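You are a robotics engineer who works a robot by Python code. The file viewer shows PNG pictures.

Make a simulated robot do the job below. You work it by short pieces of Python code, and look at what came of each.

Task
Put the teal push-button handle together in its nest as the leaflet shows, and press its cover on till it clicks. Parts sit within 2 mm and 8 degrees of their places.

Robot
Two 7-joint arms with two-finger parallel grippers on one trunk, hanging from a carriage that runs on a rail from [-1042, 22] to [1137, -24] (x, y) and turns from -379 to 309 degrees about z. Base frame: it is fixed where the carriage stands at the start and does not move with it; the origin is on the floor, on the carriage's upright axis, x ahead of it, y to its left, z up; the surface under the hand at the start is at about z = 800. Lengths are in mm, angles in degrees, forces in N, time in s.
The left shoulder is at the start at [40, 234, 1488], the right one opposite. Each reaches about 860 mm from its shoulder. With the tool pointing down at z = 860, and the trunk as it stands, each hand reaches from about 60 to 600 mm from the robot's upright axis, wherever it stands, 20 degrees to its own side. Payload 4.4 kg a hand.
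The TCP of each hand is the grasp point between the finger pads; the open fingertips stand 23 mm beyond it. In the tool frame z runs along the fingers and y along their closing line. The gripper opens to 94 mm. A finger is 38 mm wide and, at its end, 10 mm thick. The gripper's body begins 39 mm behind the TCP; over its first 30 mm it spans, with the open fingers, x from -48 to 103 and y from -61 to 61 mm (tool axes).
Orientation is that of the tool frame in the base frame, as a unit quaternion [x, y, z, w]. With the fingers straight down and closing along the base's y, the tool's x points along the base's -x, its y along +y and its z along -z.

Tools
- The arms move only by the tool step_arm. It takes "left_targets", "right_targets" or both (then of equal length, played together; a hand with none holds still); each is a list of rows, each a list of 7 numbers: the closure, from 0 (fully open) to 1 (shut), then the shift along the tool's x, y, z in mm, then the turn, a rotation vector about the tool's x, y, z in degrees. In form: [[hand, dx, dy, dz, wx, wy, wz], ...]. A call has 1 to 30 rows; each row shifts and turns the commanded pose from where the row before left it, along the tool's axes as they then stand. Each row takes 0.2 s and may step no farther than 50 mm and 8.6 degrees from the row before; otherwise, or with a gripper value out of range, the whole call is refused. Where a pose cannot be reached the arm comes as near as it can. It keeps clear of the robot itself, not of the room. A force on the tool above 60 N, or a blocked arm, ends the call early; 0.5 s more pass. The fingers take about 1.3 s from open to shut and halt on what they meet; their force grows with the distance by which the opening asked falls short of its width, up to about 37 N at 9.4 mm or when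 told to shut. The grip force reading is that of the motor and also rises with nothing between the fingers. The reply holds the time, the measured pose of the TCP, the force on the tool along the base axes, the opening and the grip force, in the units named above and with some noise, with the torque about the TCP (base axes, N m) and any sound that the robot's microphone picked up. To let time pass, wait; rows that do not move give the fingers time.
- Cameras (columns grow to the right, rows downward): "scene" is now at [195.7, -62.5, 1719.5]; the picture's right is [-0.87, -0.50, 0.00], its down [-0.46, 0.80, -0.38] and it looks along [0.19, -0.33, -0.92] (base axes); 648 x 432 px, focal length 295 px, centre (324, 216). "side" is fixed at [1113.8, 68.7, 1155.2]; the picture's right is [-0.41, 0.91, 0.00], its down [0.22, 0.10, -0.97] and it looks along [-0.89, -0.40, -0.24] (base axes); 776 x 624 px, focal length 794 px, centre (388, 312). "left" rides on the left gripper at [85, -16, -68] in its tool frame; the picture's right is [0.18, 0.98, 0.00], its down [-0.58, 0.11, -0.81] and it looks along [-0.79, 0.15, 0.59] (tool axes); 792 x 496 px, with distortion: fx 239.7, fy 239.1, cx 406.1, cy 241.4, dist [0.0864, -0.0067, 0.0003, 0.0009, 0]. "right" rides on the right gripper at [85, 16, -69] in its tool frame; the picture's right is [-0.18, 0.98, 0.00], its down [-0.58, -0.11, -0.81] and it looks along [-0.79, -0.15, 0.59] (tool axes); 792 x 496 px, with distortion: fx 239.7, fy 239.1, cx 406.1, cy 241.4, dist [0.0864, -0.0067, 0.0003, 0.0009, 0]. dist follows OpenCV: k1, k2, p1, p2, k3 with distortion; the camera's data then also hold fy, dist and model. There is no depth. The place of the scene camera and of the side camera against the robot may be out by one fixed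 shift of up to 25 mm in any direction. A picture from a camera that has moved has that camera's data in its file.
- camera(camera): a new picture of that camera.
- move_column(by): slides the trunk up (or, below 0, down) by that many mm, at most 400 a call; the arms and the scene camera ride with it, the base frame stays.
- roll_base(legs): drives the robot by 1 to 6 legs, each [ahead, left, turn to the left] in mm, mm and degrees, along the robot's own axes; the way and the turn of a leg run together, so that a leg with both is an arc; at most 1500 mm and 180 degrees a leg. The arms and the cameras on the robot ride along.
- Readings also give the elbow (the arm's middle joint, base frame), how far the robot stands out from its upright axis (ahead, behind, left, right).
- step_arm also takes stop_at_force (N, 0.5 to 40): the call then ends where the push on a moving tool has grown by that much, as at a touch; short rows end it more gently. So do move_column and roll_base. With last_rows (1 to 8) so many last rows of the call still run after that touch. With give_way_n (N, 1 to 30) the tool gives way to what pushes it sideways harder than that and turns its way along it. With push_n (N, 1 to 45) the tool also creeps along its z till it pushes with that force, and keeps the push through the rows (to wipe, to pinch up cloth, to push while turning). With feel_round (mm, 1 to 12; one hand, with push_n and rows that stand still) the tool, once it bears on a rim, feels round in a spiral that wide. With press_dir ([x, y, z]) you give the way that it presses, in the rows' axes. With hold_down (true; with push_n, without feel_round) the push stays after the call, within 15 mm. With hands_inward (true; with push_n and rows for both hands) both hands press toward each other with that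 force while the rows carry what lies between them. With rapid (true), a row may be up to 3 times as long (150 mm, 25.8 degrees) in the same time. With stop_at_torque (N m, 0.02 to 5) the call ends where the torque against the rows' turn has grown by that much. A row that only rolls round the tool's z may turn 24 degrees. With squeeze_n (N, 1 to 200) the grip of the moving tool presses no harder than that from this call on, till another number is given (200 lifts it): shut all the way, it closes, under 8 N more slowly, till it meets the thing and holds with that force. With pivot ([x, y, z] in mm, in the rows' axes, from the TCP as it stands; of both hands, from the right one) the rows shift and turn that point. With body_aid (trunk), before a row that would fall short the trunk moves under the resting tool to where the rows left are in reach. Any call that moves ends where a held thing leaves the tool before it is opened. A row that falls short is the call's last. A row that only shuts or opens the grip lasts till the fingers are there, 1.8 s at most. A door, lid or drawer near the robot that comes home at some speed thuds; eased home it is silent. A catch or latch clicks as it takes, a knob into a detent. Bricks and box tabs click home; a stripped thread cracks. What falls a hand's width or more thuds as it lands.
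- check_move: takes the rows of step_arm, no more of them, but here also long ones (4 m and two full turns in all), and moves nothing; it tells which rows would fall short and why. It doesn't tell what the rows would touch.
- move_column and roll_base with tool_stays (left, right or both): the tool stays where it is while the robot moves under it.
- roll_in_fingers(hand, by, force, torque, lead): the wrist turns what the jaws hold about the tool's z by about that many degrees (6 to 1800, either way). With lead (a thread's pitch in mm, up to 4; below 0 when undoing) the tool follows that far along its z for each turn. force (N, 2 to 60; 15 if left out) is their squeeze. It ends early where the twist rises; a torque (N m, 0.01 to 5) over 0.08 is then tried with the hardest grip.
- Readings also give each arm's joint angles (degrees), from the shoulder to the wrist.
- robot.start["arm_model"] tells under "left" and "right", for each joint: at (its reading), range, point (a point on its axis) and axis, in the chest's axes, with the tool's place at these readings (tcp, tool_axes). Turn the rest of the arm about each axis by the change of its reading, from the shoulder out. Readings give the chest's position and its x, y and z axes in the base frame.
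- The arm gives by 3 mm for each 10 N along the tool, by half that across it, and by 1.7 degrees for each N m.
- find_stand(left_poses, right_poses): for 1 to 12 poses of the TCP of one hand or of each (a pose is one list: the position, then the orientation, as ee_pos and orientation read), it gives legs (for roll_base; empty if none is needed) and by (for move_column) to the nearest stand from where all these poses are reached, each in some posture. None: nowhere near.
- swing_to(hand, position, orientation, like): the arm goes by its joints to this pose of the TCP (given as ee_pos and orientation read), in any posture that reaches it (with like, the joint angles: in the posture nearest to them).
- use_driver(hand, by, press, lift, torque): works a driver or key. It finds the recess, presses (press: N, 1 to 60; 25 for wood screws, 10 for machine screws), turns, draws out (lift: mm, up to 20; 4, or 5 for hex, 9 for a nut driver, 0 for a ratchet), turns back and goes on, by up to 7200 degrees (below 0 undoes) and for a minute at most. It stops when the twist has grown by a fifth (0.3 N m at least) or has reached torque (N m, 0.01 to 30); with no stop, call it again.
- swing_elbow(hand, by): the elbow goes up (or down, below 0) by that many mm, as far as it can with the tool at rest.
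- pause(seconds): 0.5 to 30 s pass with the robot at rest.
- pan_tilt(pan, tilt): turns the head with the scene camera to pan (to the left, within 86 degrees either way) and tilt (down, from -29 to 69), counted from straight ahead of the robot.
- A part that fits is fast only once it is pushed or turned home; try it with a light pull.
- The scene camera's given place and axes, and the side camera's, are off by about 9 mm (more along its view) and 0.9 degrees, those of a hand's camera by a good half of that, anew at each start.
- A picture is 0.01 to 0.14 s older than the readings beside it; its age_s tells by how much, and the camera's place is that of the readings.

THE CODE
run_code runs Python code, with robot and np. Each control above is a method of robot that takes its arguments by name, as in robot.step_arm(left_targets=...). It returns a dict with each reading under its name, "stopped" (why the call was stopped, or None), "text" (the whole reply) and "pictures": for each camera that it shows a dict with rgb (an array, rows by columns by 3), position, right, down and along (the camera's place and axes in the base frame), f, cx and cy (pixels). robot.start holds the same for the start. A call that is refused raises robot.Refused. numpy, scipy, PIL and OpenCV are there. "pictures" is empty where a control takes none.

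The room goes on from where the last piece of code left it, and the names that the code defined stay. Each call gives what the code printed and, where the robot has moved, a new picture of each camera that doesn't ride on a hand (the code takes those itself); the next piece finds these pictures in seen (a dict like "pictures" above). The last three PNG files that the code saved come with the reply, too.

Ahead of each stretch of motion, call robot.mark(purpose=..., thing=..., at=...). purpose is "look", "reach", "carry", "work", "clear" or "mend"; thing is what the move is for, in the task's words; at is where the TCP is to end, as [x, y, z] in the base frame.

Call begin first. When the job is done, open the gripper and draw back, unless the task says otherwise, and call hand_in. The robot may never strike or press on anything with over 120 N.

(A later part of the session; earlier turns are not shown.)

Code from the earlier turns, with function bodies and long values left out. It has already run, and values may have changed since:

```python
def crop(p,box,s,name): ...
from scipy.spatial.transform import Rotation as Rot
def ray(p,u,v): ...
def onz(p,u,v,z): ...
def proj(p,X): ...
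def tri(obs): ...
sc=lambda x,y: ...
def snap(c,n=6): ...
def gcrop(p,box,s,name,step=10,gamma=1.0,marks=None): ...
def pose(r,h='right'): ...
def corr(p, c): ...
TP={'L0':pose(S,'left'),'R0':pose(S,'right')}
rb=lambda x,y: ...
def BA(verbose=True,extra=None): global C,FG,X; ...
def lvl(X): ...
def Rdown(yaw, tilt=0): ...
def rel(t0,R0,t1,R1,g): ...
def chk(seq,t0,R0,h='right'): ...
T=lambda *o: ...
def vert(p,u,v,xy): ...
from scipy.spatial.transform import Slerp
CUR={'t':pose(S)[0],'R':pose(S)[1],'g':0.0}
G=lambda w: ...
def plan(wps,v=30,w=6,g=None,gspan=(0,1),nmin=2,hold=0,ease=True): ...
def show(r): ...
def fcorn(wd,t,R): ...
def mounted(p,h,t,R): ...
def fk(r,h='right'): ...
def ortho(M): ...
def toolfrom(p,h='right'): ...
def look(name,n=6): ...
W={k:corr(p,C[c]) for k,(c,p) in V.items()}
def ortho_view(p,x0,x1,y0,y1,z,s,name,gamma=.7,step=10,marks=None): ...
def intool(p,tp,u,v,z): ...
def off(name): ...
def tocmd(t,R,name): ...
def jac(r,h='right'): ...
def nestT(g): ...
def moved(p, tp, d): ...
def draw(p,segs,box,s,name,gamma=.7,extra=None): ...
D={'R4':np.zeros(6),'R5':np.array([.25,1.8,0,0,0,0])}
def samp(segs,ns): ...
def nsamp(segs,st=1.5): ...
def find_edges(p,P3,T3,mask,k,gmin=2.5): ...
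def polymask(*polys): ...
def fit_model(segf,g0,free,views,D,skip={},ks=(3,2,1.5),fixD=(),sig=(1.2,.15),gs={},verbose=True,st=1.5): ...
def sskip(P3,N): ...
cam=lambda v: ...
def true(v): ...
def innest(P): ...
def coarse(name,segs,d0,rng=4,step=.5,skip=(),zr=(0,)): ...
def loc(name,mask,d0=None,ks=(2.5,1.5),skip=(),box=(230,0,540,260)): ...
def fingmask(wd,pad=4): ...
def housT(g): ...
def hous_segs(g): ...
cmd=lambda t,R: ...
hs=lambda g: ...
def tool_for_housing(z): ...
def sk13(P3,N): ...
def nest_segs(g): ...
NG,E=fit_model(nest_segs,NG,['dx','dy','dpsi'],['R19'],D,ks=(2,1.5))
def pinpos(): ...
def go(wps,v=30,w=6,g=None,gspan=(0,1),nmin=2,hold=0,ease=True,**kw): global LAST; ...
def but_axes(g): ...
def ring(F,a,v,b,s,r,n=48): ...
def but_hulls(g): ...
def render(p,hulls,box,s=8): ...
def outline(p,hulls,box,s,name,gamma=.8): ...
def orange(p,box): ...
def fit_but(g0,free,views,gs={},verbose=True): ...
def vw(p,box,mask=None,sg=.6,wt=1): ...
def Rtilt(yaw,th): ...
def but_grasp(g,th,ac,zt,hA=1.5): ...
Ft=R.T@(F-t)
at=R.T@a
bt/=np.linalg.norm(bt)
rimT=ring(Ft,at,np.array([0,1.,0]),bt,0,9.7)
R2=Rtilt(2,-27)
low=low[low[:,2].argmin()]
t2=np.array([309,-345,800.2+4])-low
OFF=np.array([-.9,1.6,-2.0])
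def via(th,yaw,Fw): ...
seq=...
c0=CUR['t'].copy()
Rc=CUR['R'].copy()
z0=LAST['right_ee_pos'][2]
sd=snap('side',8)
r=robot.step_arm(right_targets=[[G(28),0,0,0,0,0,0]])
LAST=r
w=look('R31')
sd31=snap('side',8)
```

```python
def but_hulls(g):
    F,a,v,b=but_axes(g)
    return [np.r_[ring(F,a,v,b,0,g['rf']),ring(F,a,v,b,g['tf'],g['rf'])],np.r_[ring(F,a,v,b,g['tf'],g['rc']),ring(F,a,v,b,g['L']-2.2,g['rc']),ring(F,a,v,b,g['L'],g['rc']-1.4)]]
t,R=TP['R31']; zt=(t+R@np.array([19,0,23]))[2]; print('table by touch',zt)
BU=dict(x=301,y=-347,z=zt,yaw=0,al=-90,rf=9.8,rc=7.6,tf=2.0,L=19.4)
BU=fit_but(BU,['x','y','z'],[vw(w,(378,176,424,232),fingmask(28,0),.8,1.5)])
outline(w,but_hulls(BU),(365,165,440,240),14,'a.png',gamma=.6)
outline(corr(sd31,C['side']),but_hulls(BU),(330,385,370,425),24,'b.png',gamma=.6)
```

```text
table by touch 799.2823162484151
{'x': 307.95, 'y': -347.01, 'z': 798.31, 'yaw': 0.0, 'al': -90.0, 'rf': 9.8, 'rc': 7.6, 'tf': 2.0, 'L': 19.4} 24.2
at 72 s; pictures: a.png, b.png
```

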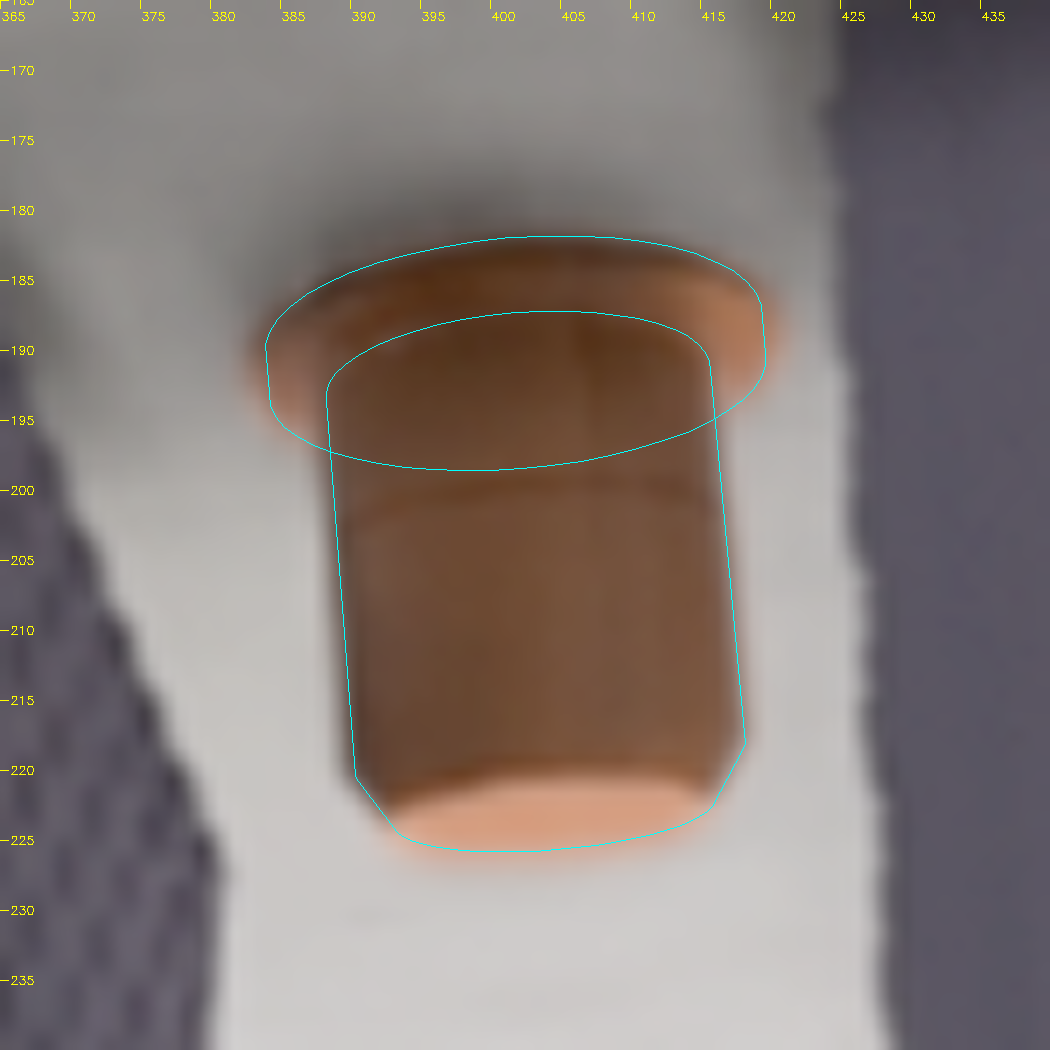

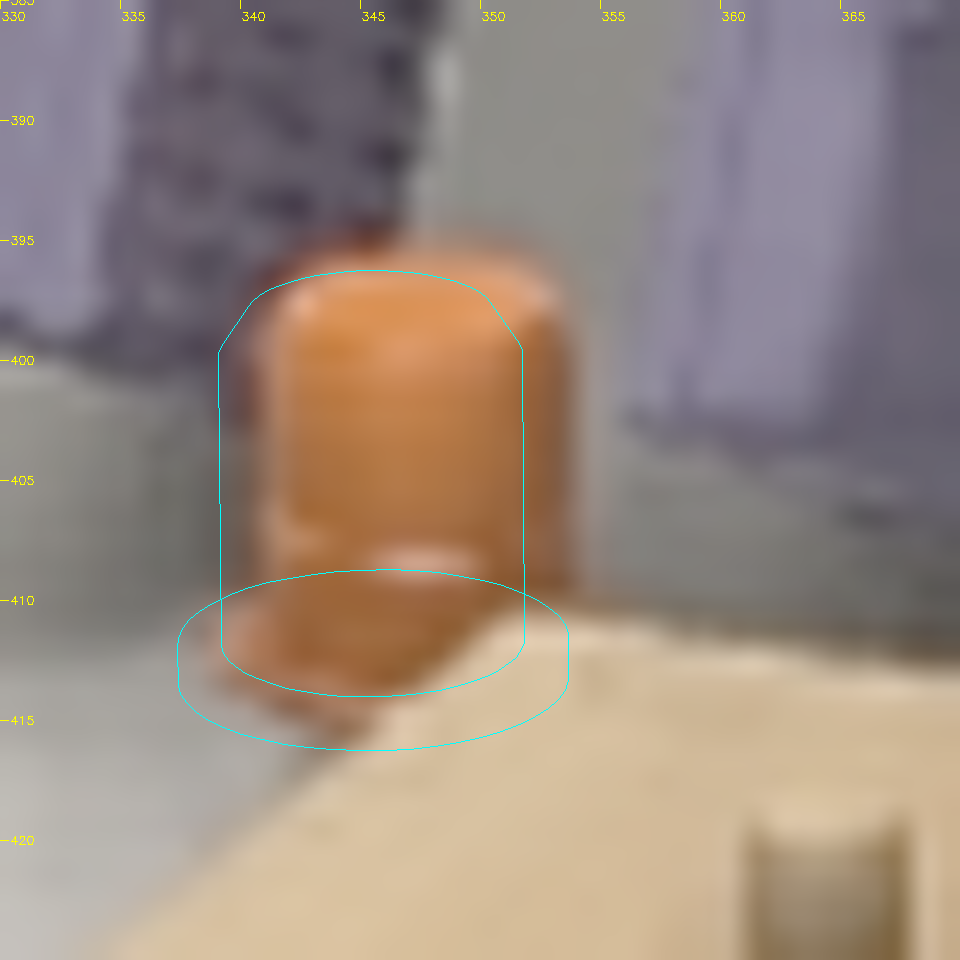

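```python
Rw=Rdown(-1.6); tw=np.array([305,-346.6,799.3+11])-Rw@np.array([8,.35,23]); t,R=TP['R31']
c=(CUR['t']+(tw-t),Rw@R.T@CUR['R'])
robot.mark(purpose='reach',thing='button',at=c[0].round(1).tolist())
mid=Slerp([0,1],Rot.from_matrix([CUR['R'],c[1]]))
r=go([(CUR['t']*.75+c[0]*.25+[0,0,2],mid(.25).as_matrix()),c],v=8,w=6)
w=look('R32'); t,R=TP['R32']
BU.update(x=305,z=799.3); BU=fit_but(BU,['x','y'],[vw(w,(370,150,424,215),fingmask(28,0),.8,1.5)])
print('in tool',R.T@(but_axes(BU)[0]-t))
outline(w,but_hulls(BU),(355,140,445,230),12,'a.png',gamma=.6)
sd32=snap('side',8); gcrop(sd32,(315,360,385,425),15,'b.png',gamma=.7,step=5,marks=proj(W['side0'],fcorn(28,t,R)))
```

```text
t 74.0 pos [ 311.3 -345.8  834.8] cmd [ 311.71 -347.13  834.82] rot err [-0.34 -0.27  0.1 ] F [0.2, 1.0, 0.0] M [0.0, 0.0, -0.02] w 27.9 gf 0.1 stopped None
   joints [0.2, 38.5, -39.2, 81.3, 34.1, -59.8, 28.9] chest [0.5, 0.2, 1487.9] {"right joints allow a turn about the tool's z of": [200.0, -270.0]}
R32 true [ 311.62 -345.48  832.54] true-cmd [-0.09  1.64 -2.28] rot [-0.29 -0.06  0.08]
{'x': 304.13, 'y': -345.69, 'z': 799.3, 'yaw': 0.0, 'al': -90.0, 'rf': 9.8, 'rc': 7.6, 'tf': 2.0, 'L': 19.4} 44.3
in tool [ 7.36 -0.33 33.27]
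at 74 s; pictures: scene, side, R32.png, a.png, b.png
```

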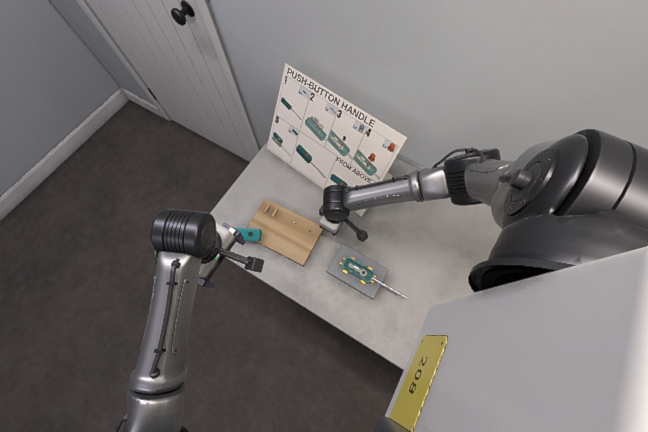

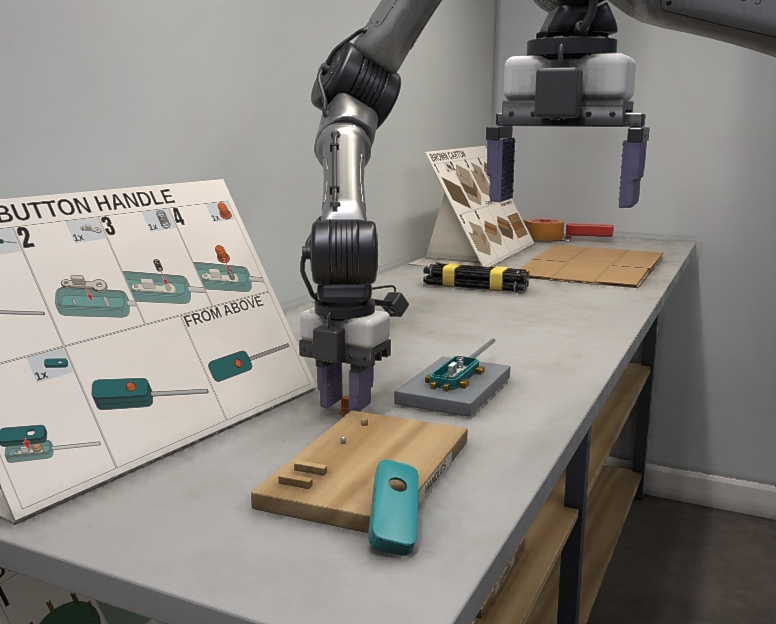

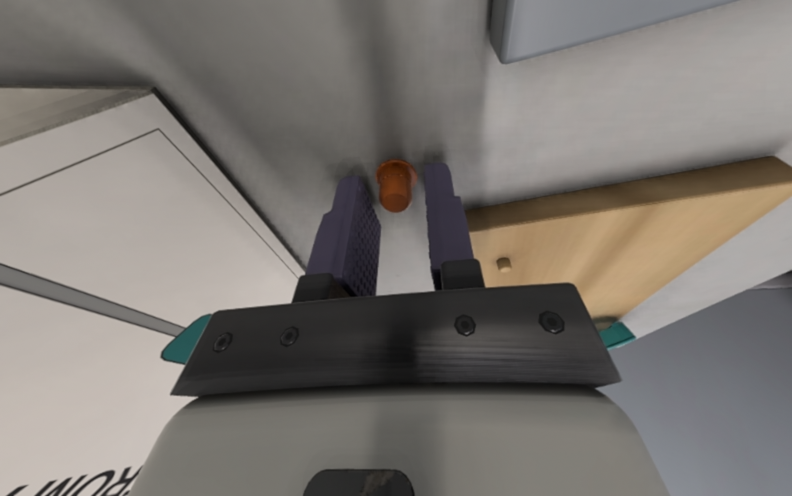

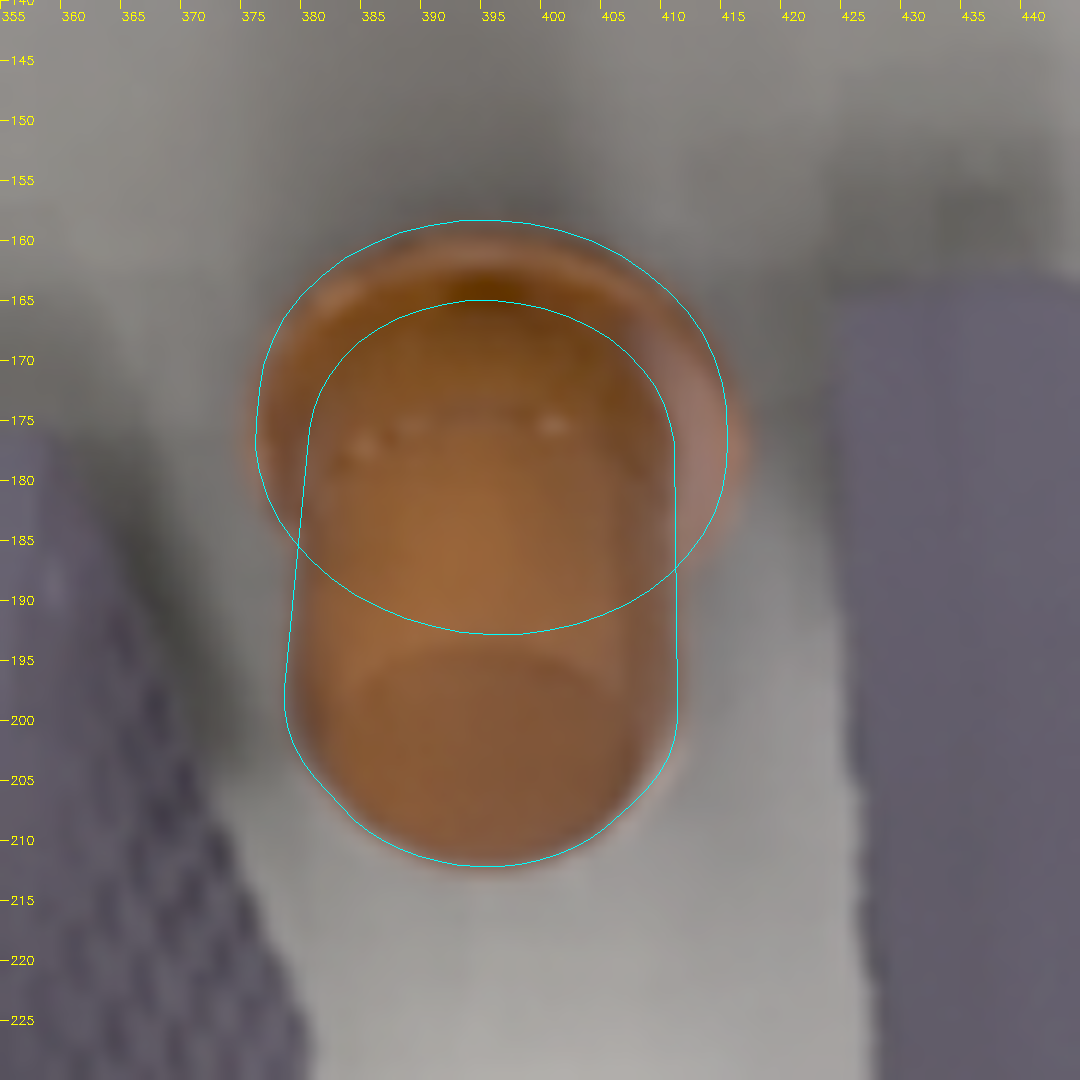

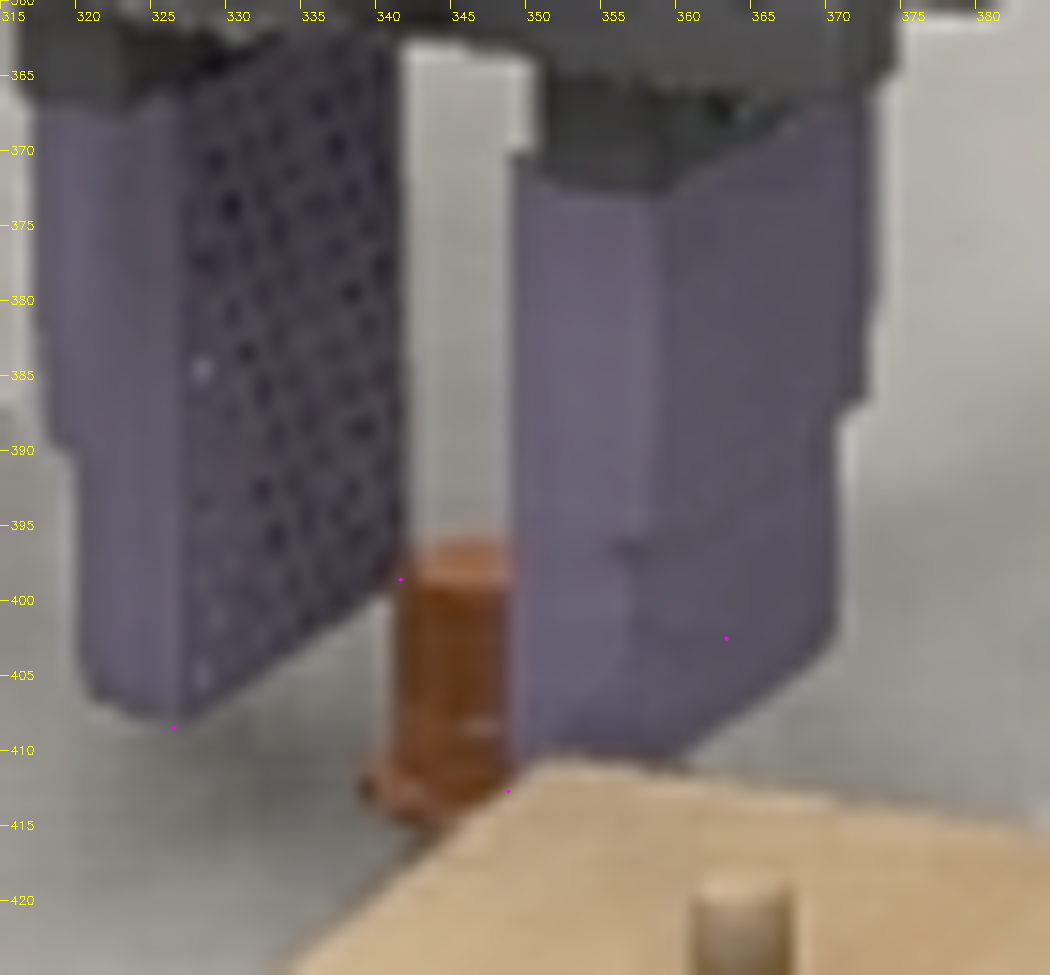

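```python
print('top by side',vert(W['side0'],347.3,397.6,(304.1,-345.7)))
r=robot.step_arm(right_targets=[[1,0,0,0,0,0,0]],squeeze_n=14); LAST=r; CUR['g']=1.0; show(r)
w=look('R33'); W['R33']=dict(W['R32'],rgb=w['rgb']); TP['R33']=TP['R32']; w=W['R33']; t,R=TP['R32']
BU2=fit_but(dict(BU,y=BU['y']+.7),['x','y'],[vw(w,(370,150,424,215),fingmask(15,0),.8,1.5)])
BT=R.T@(but_axes(BU2)[0]-t); print('in tool',BT)
outline(w,but_hulls(BU2),(355,140,445,230),12,'a.png',gamma=.6)
```

```text
top by side [ 304.38 -346.26  817.2 ]
t 75.9 pos [ 311.7 -345.9  834.8] cmd [ 311.71 -347.13  834.82] rot err [-0.11 -0.04  0.21] F [-0.4, -0.2, -0.2] M [0.01, 0.02, -0.04] w 14.6 gf 11.5 stopped None
   joints [0.3, 38.5, -39.1, 81.1, 34.5, -59.8, 28.5] chest [0.6, 0.2, 1487.9] {'left_mean force': [-0.15, 0.0, -0.08], 'right_mean force': [-0.08, -0.08, -0.06], "right joints allow a turn about the tool's z of": [200.0, -270.0]}
R33 true [ 312.57 -346.13  832.46] true-cmd [ 0.86  0.99 -2.36] rot [-0.02 -0.06  0.23]
{'x': 303.57, 'y': -345.12, 'z': 799.3, 'yaw': 0.0, 'al': -90.0, 'rf': 9.8, 'rc': 7.6, 'tf': 2.0, 'L': 19.4} 13.6
in tool [ 7.93  0.22 33.27]
at 76 s; pictures: scene, side, R33.png, a.png
```

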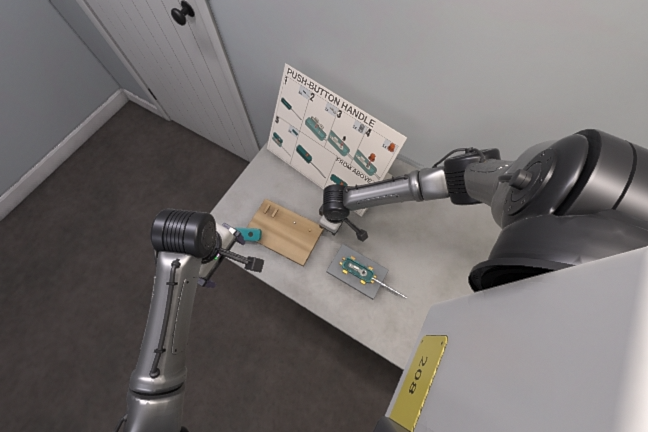

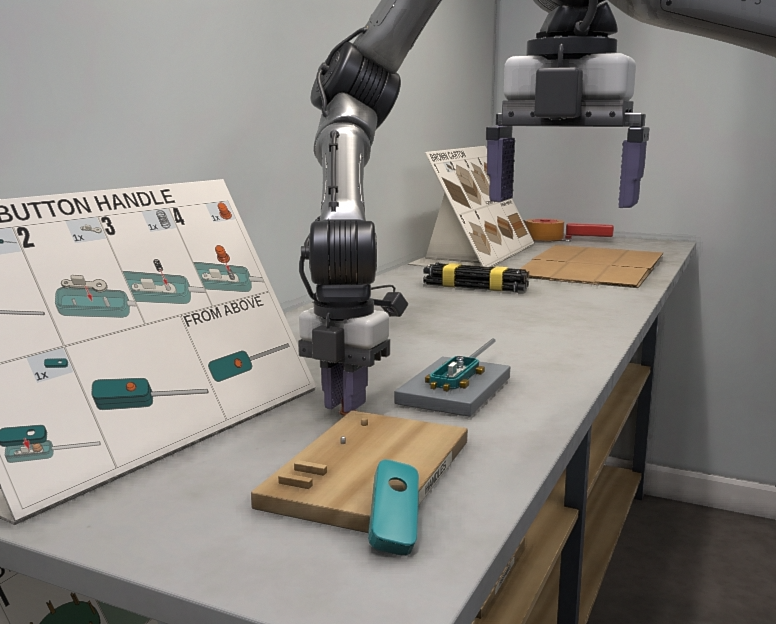

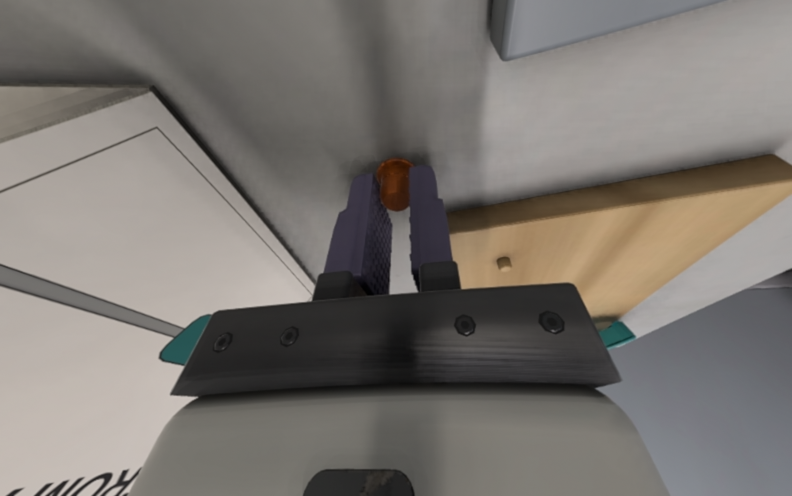

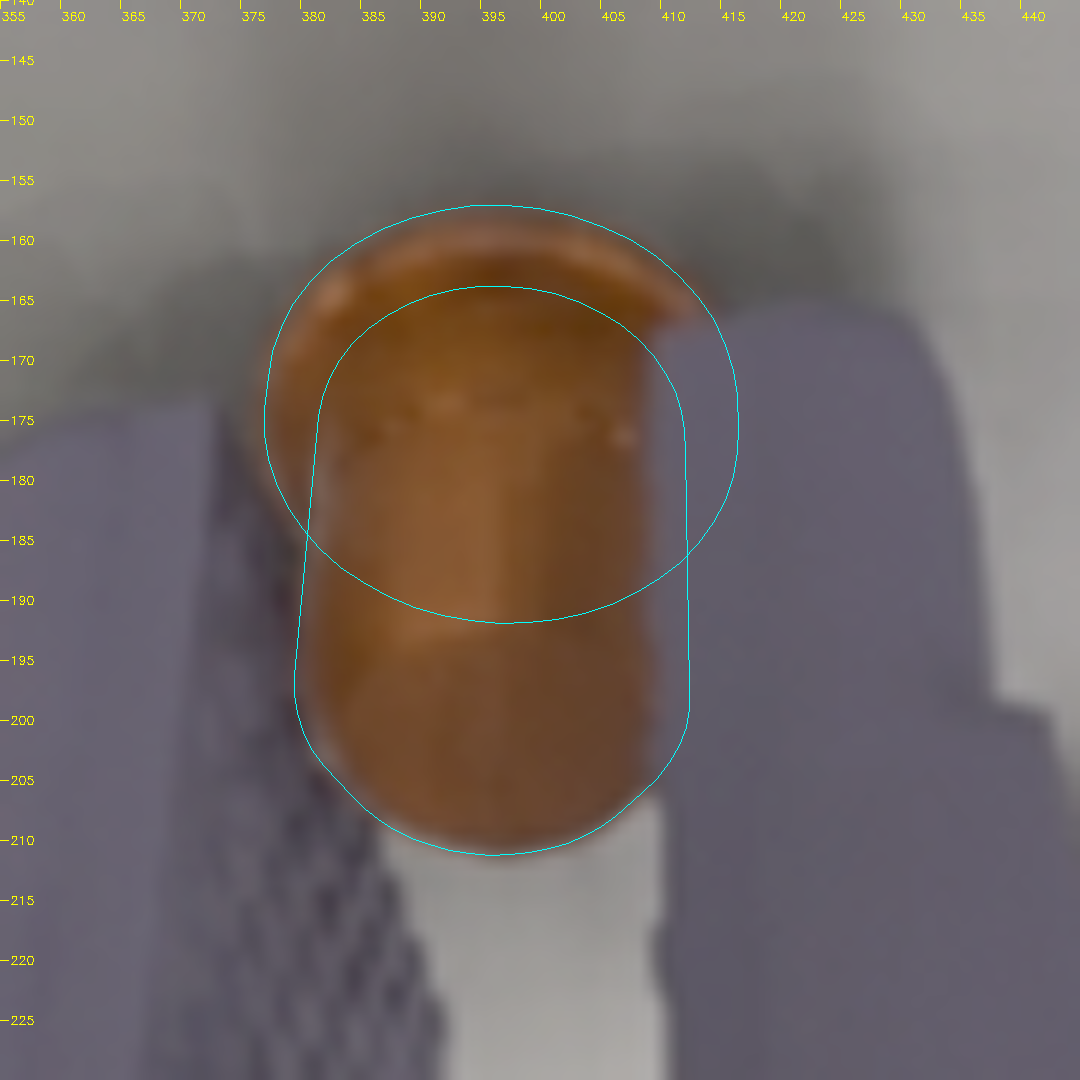

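```python
BT=np.array([7.3,.25,34.1])
NG,E=fit_model(nest_segs,NG,['dx','dy','dpsi'],['R25'],D,fixD=('R25',),ks=(2,1.5)); print(pinpos())
OFF=np.array([-.9,1.6,-2.1]); QO=Rot.from_rotvec(np.radians([-.1,.1,.15])).as_matrix()
Rw=Rdown(-1.6); tw=pinpos()+[0,0,4+4.5]-Rw@BT; c=cmd(tw,Rw)
robot.mark(purpose='carry',thing='button',at=(c[0]-[0,0,12]).round(1).tolist())
r=go([(CUR['t']+[-2,0,22],CUR['R']),((285,-332,882),c[1]),((200,-272,894),c[1]),(c[0]+[1,-.5,6],c[1]),c],v=20)
w=look('R34')
mkB=fingmask(14.6)|polymask([(372,152),(422,152),(422,300),(372,300)])
t,R=loc('R34',mkB)
print('button foot - pin',t+R@BT-pinpos())
Bw=dict(BU); Bw.update(zip('xyz',t+R@BT))
outline(cam('R34'),but_hulls(Bw),(350,115,450,225),10,'a.png',gamma=.6)
sd34=snap('side',12); W['side34']=corr(sd34,C['side']); outline(W['side34'],but_hulls(Bw),(435,330,485,385),20,'b.png',gamma=.7)
```

```text
{'dx': -0.16, 'dy': -0.47, 'dpsi': 0.1}
R25 237 med 0.08 [-0.45  1.01  0.04 -0.14  0.34 -0.03] [ 175.59 -253.27  858.38]
[ 162.87 -252.26  835.4 ]
t 79.0 pos [ 169.8 -254.7  879.4] cmd [ 171.06 -254.32  880.1 ] rot err [-0.22 -0.36  0.03] F [-0.7, 0.0, 0.0] M [0.01, -0.04, -0.01] w 14.6 gf 11.1 stopped None
   joints [-18.1, 40.6, -42.0, 107.7, 15.5, -66.5, 49.7] chest [0.6, 0.3, 1488.1] {"right joints allow a turn about the tool's z of": [160.0, -290.0]}
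R34 true [ 170.73 -254.31  879.34] true-cmd [-0.33  0.01 -0.76] rot [-0.06 -0.27  0.02]
{}
R34 262 med 0.09 [-1.19  1.25 -1.76 -0.05  0.21 -0.03] [ 169.54 -253.06  877.58]
  true-cmd [-1.52  1.26 -2.52] true-read [-0.26  1.64 -1.82] rot vs nest [-0.01 -0.17 -0.17]
button foot - pin [-0.52 -0.33  8.06]
at 79 s; pictures: scene, side, fit.png, a.png, b.png
```

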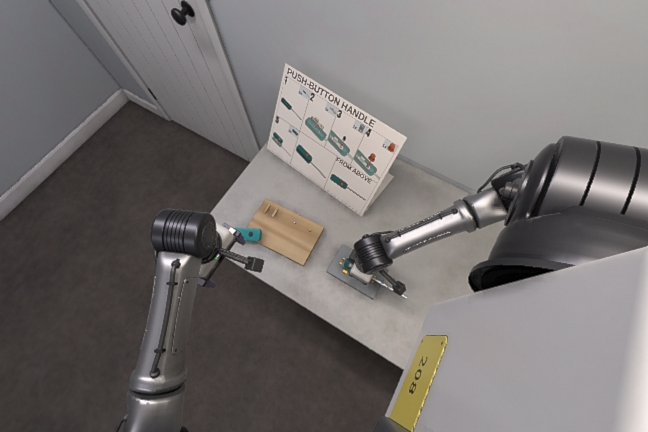

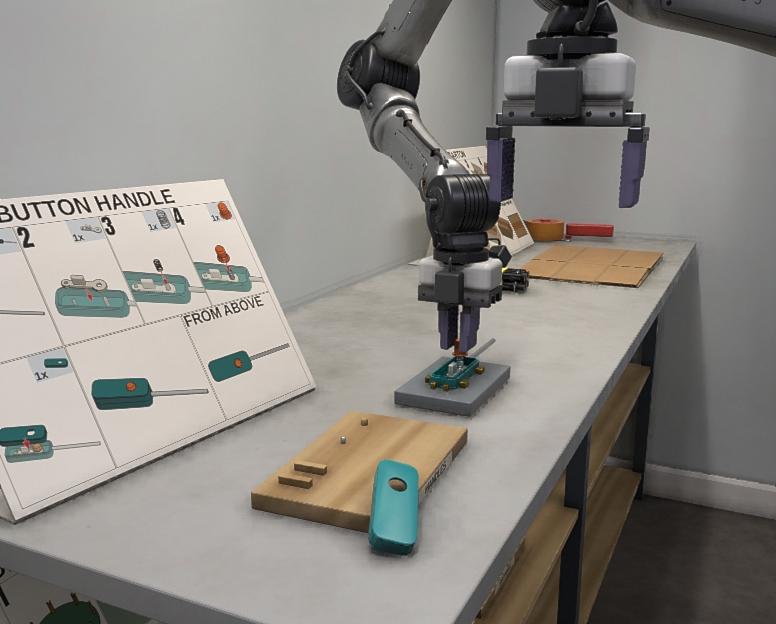

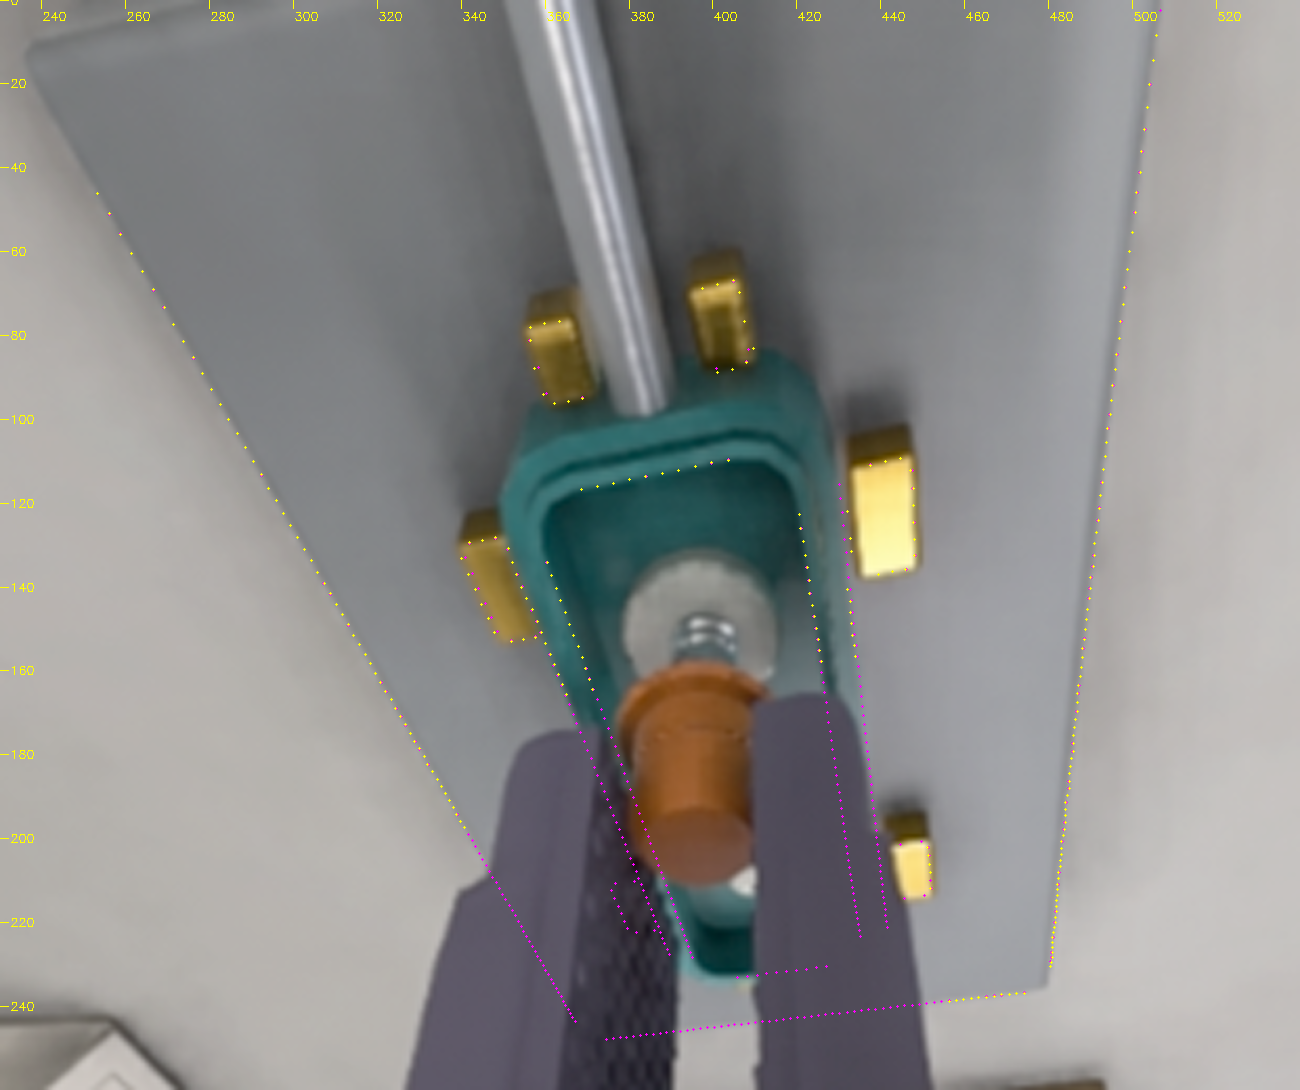

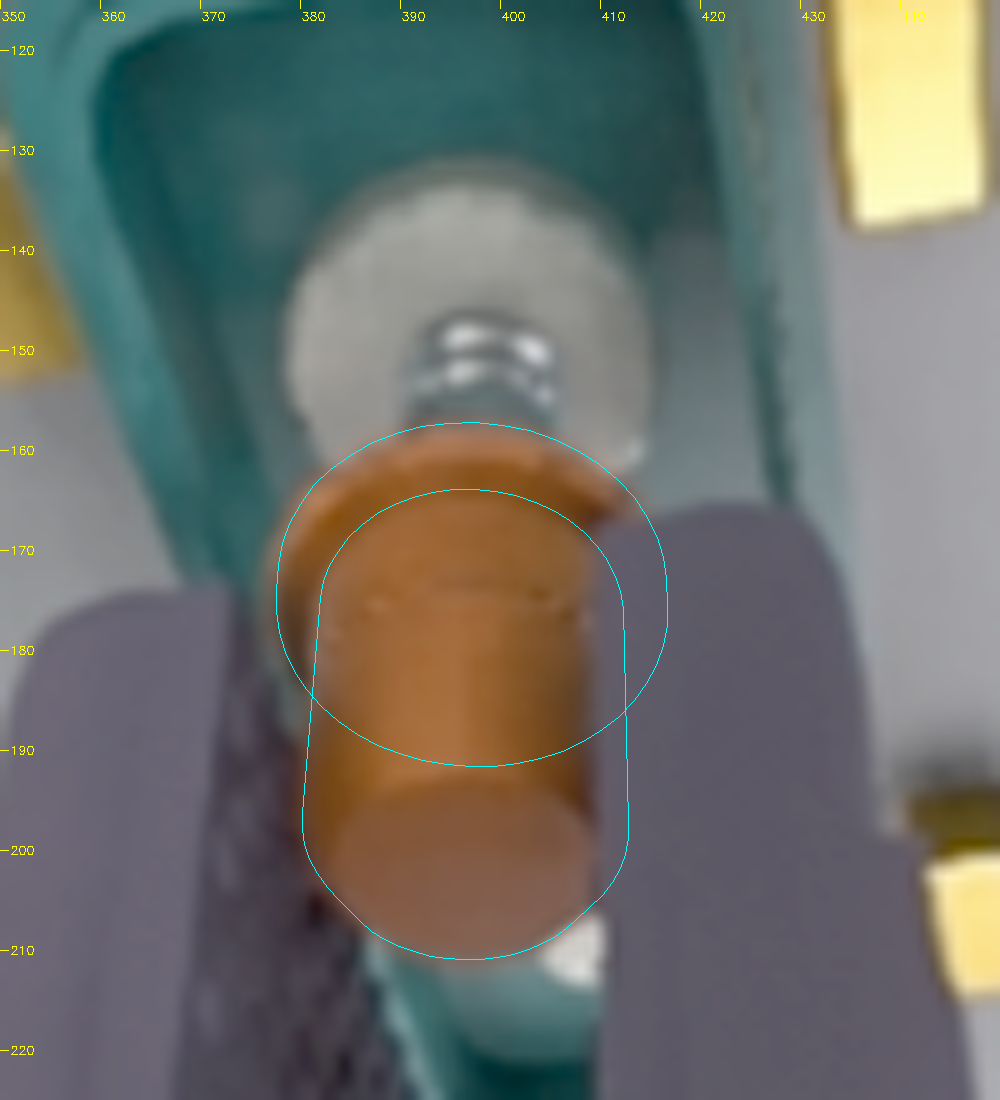

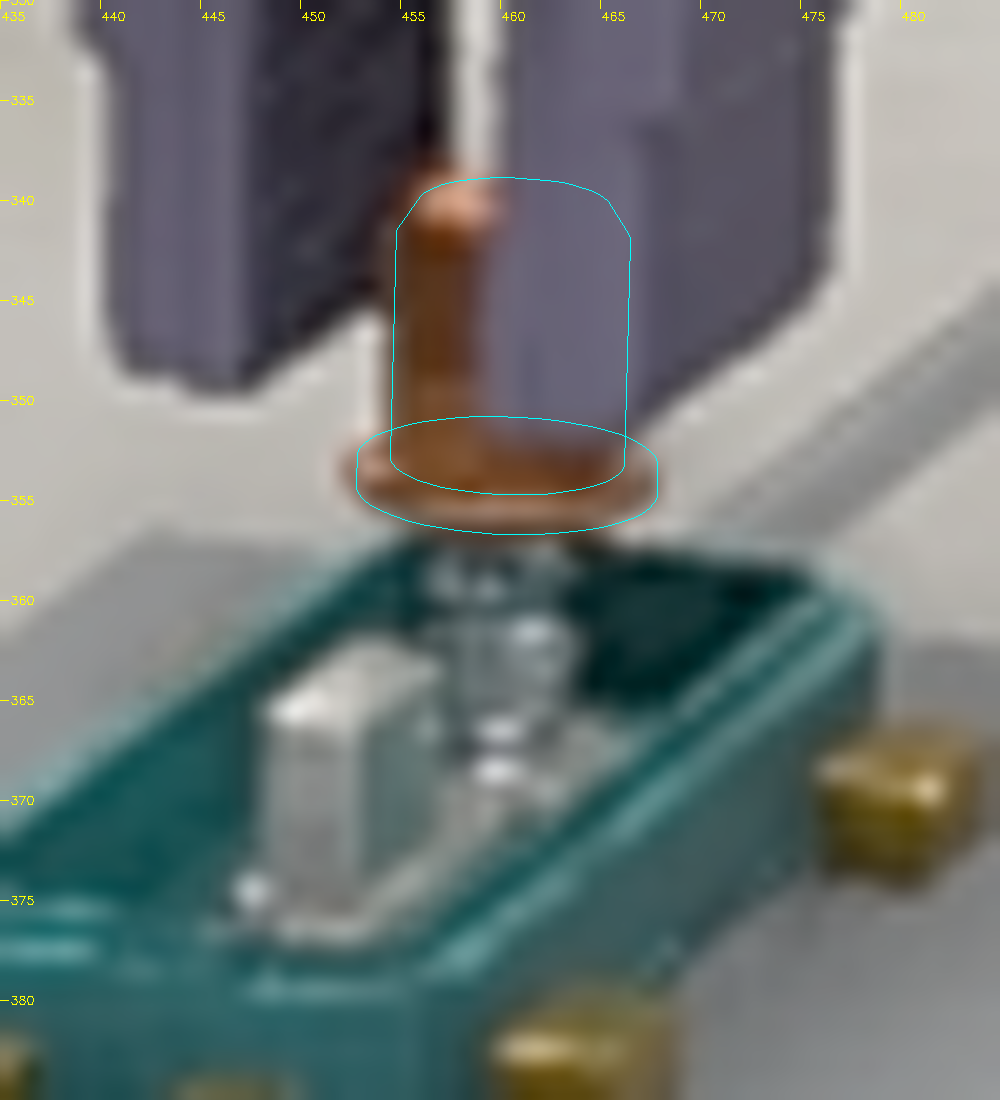

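```python
st=onz(cam('R25'),393.8,185.2,839.4); print('spring top',st,'button',t+R@BT)
d=(st-(t+R@BT))[:2]+[0,.2]; print(d)
c0=CUR['t'].copy(); Rc=CUR['R'].copy()
r=go([(c0+[*d*.8,-2.5],Rc),(c0+[*d*.8,-11.8],Rc)],v=1.7,ease=False,stop_at_force=2.5)
w=look('R35'); t,R=loc('R35',mkB,skip=('lip','lipend','out'))
print('button foot - pin',t+R@BT-pinpos())
Bw=dict(BU); Bw.update(zip('xyz',t+R@BT))
outline(cam('R35'),but_hulls(Bw),(350,115,450,225),10,'a.png',gamma=.6)
sd34=snap('side',12); W['side34']=corr(sd34,C['side']); outline(W['side34'],but_hulls(Bw),(435,330,485,385),20,'b.png',gamma=.7)
```

```text
spring top [ 162.21 -252.65  839.4 ] button [ 162.35 -252.6   843.46]
[-0.14  0.14]
t 80.9 pos [ 170.3 -252.9  867.9] cmd [ 170.95 -254.2   868.3 ] rot err [-0.11 -0.36 -0.08] F [0.7, 0.3, 0.6] M [0.01, -0.02, -0.02] w 14.6 gf 11.5 stopped None
   joints [-17.6, 39.4, -42.3, 105.0, 15.2, -65.0, 49.2] chest [0.6, 0.2, 1488.1] {"right joints allow a turn about the tool's z of": [160.0, -300.0]}
R35 true [ 169.99 -253.37  865.64] true-cmd [-0.95  0.84 -2.66] rot [-0.12 -0.19 -0.1 ]
{}
R35 196 med 0.08 [-0.29  1.06 -0.34 -0.11  0.15  0.05] [ 169.7  -252.31  865.3 ]
  true-cmd [-1.25  1.89 -3.  ] true-read [-0.6   0.59 -2.6 ] rot vs nest [-0.13 -0.14 -0.22]
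button foot - pin [-0.37  0.36 -4.22]
at 81 s; pictures: scene, side, fit.png, a.png, b.png
```

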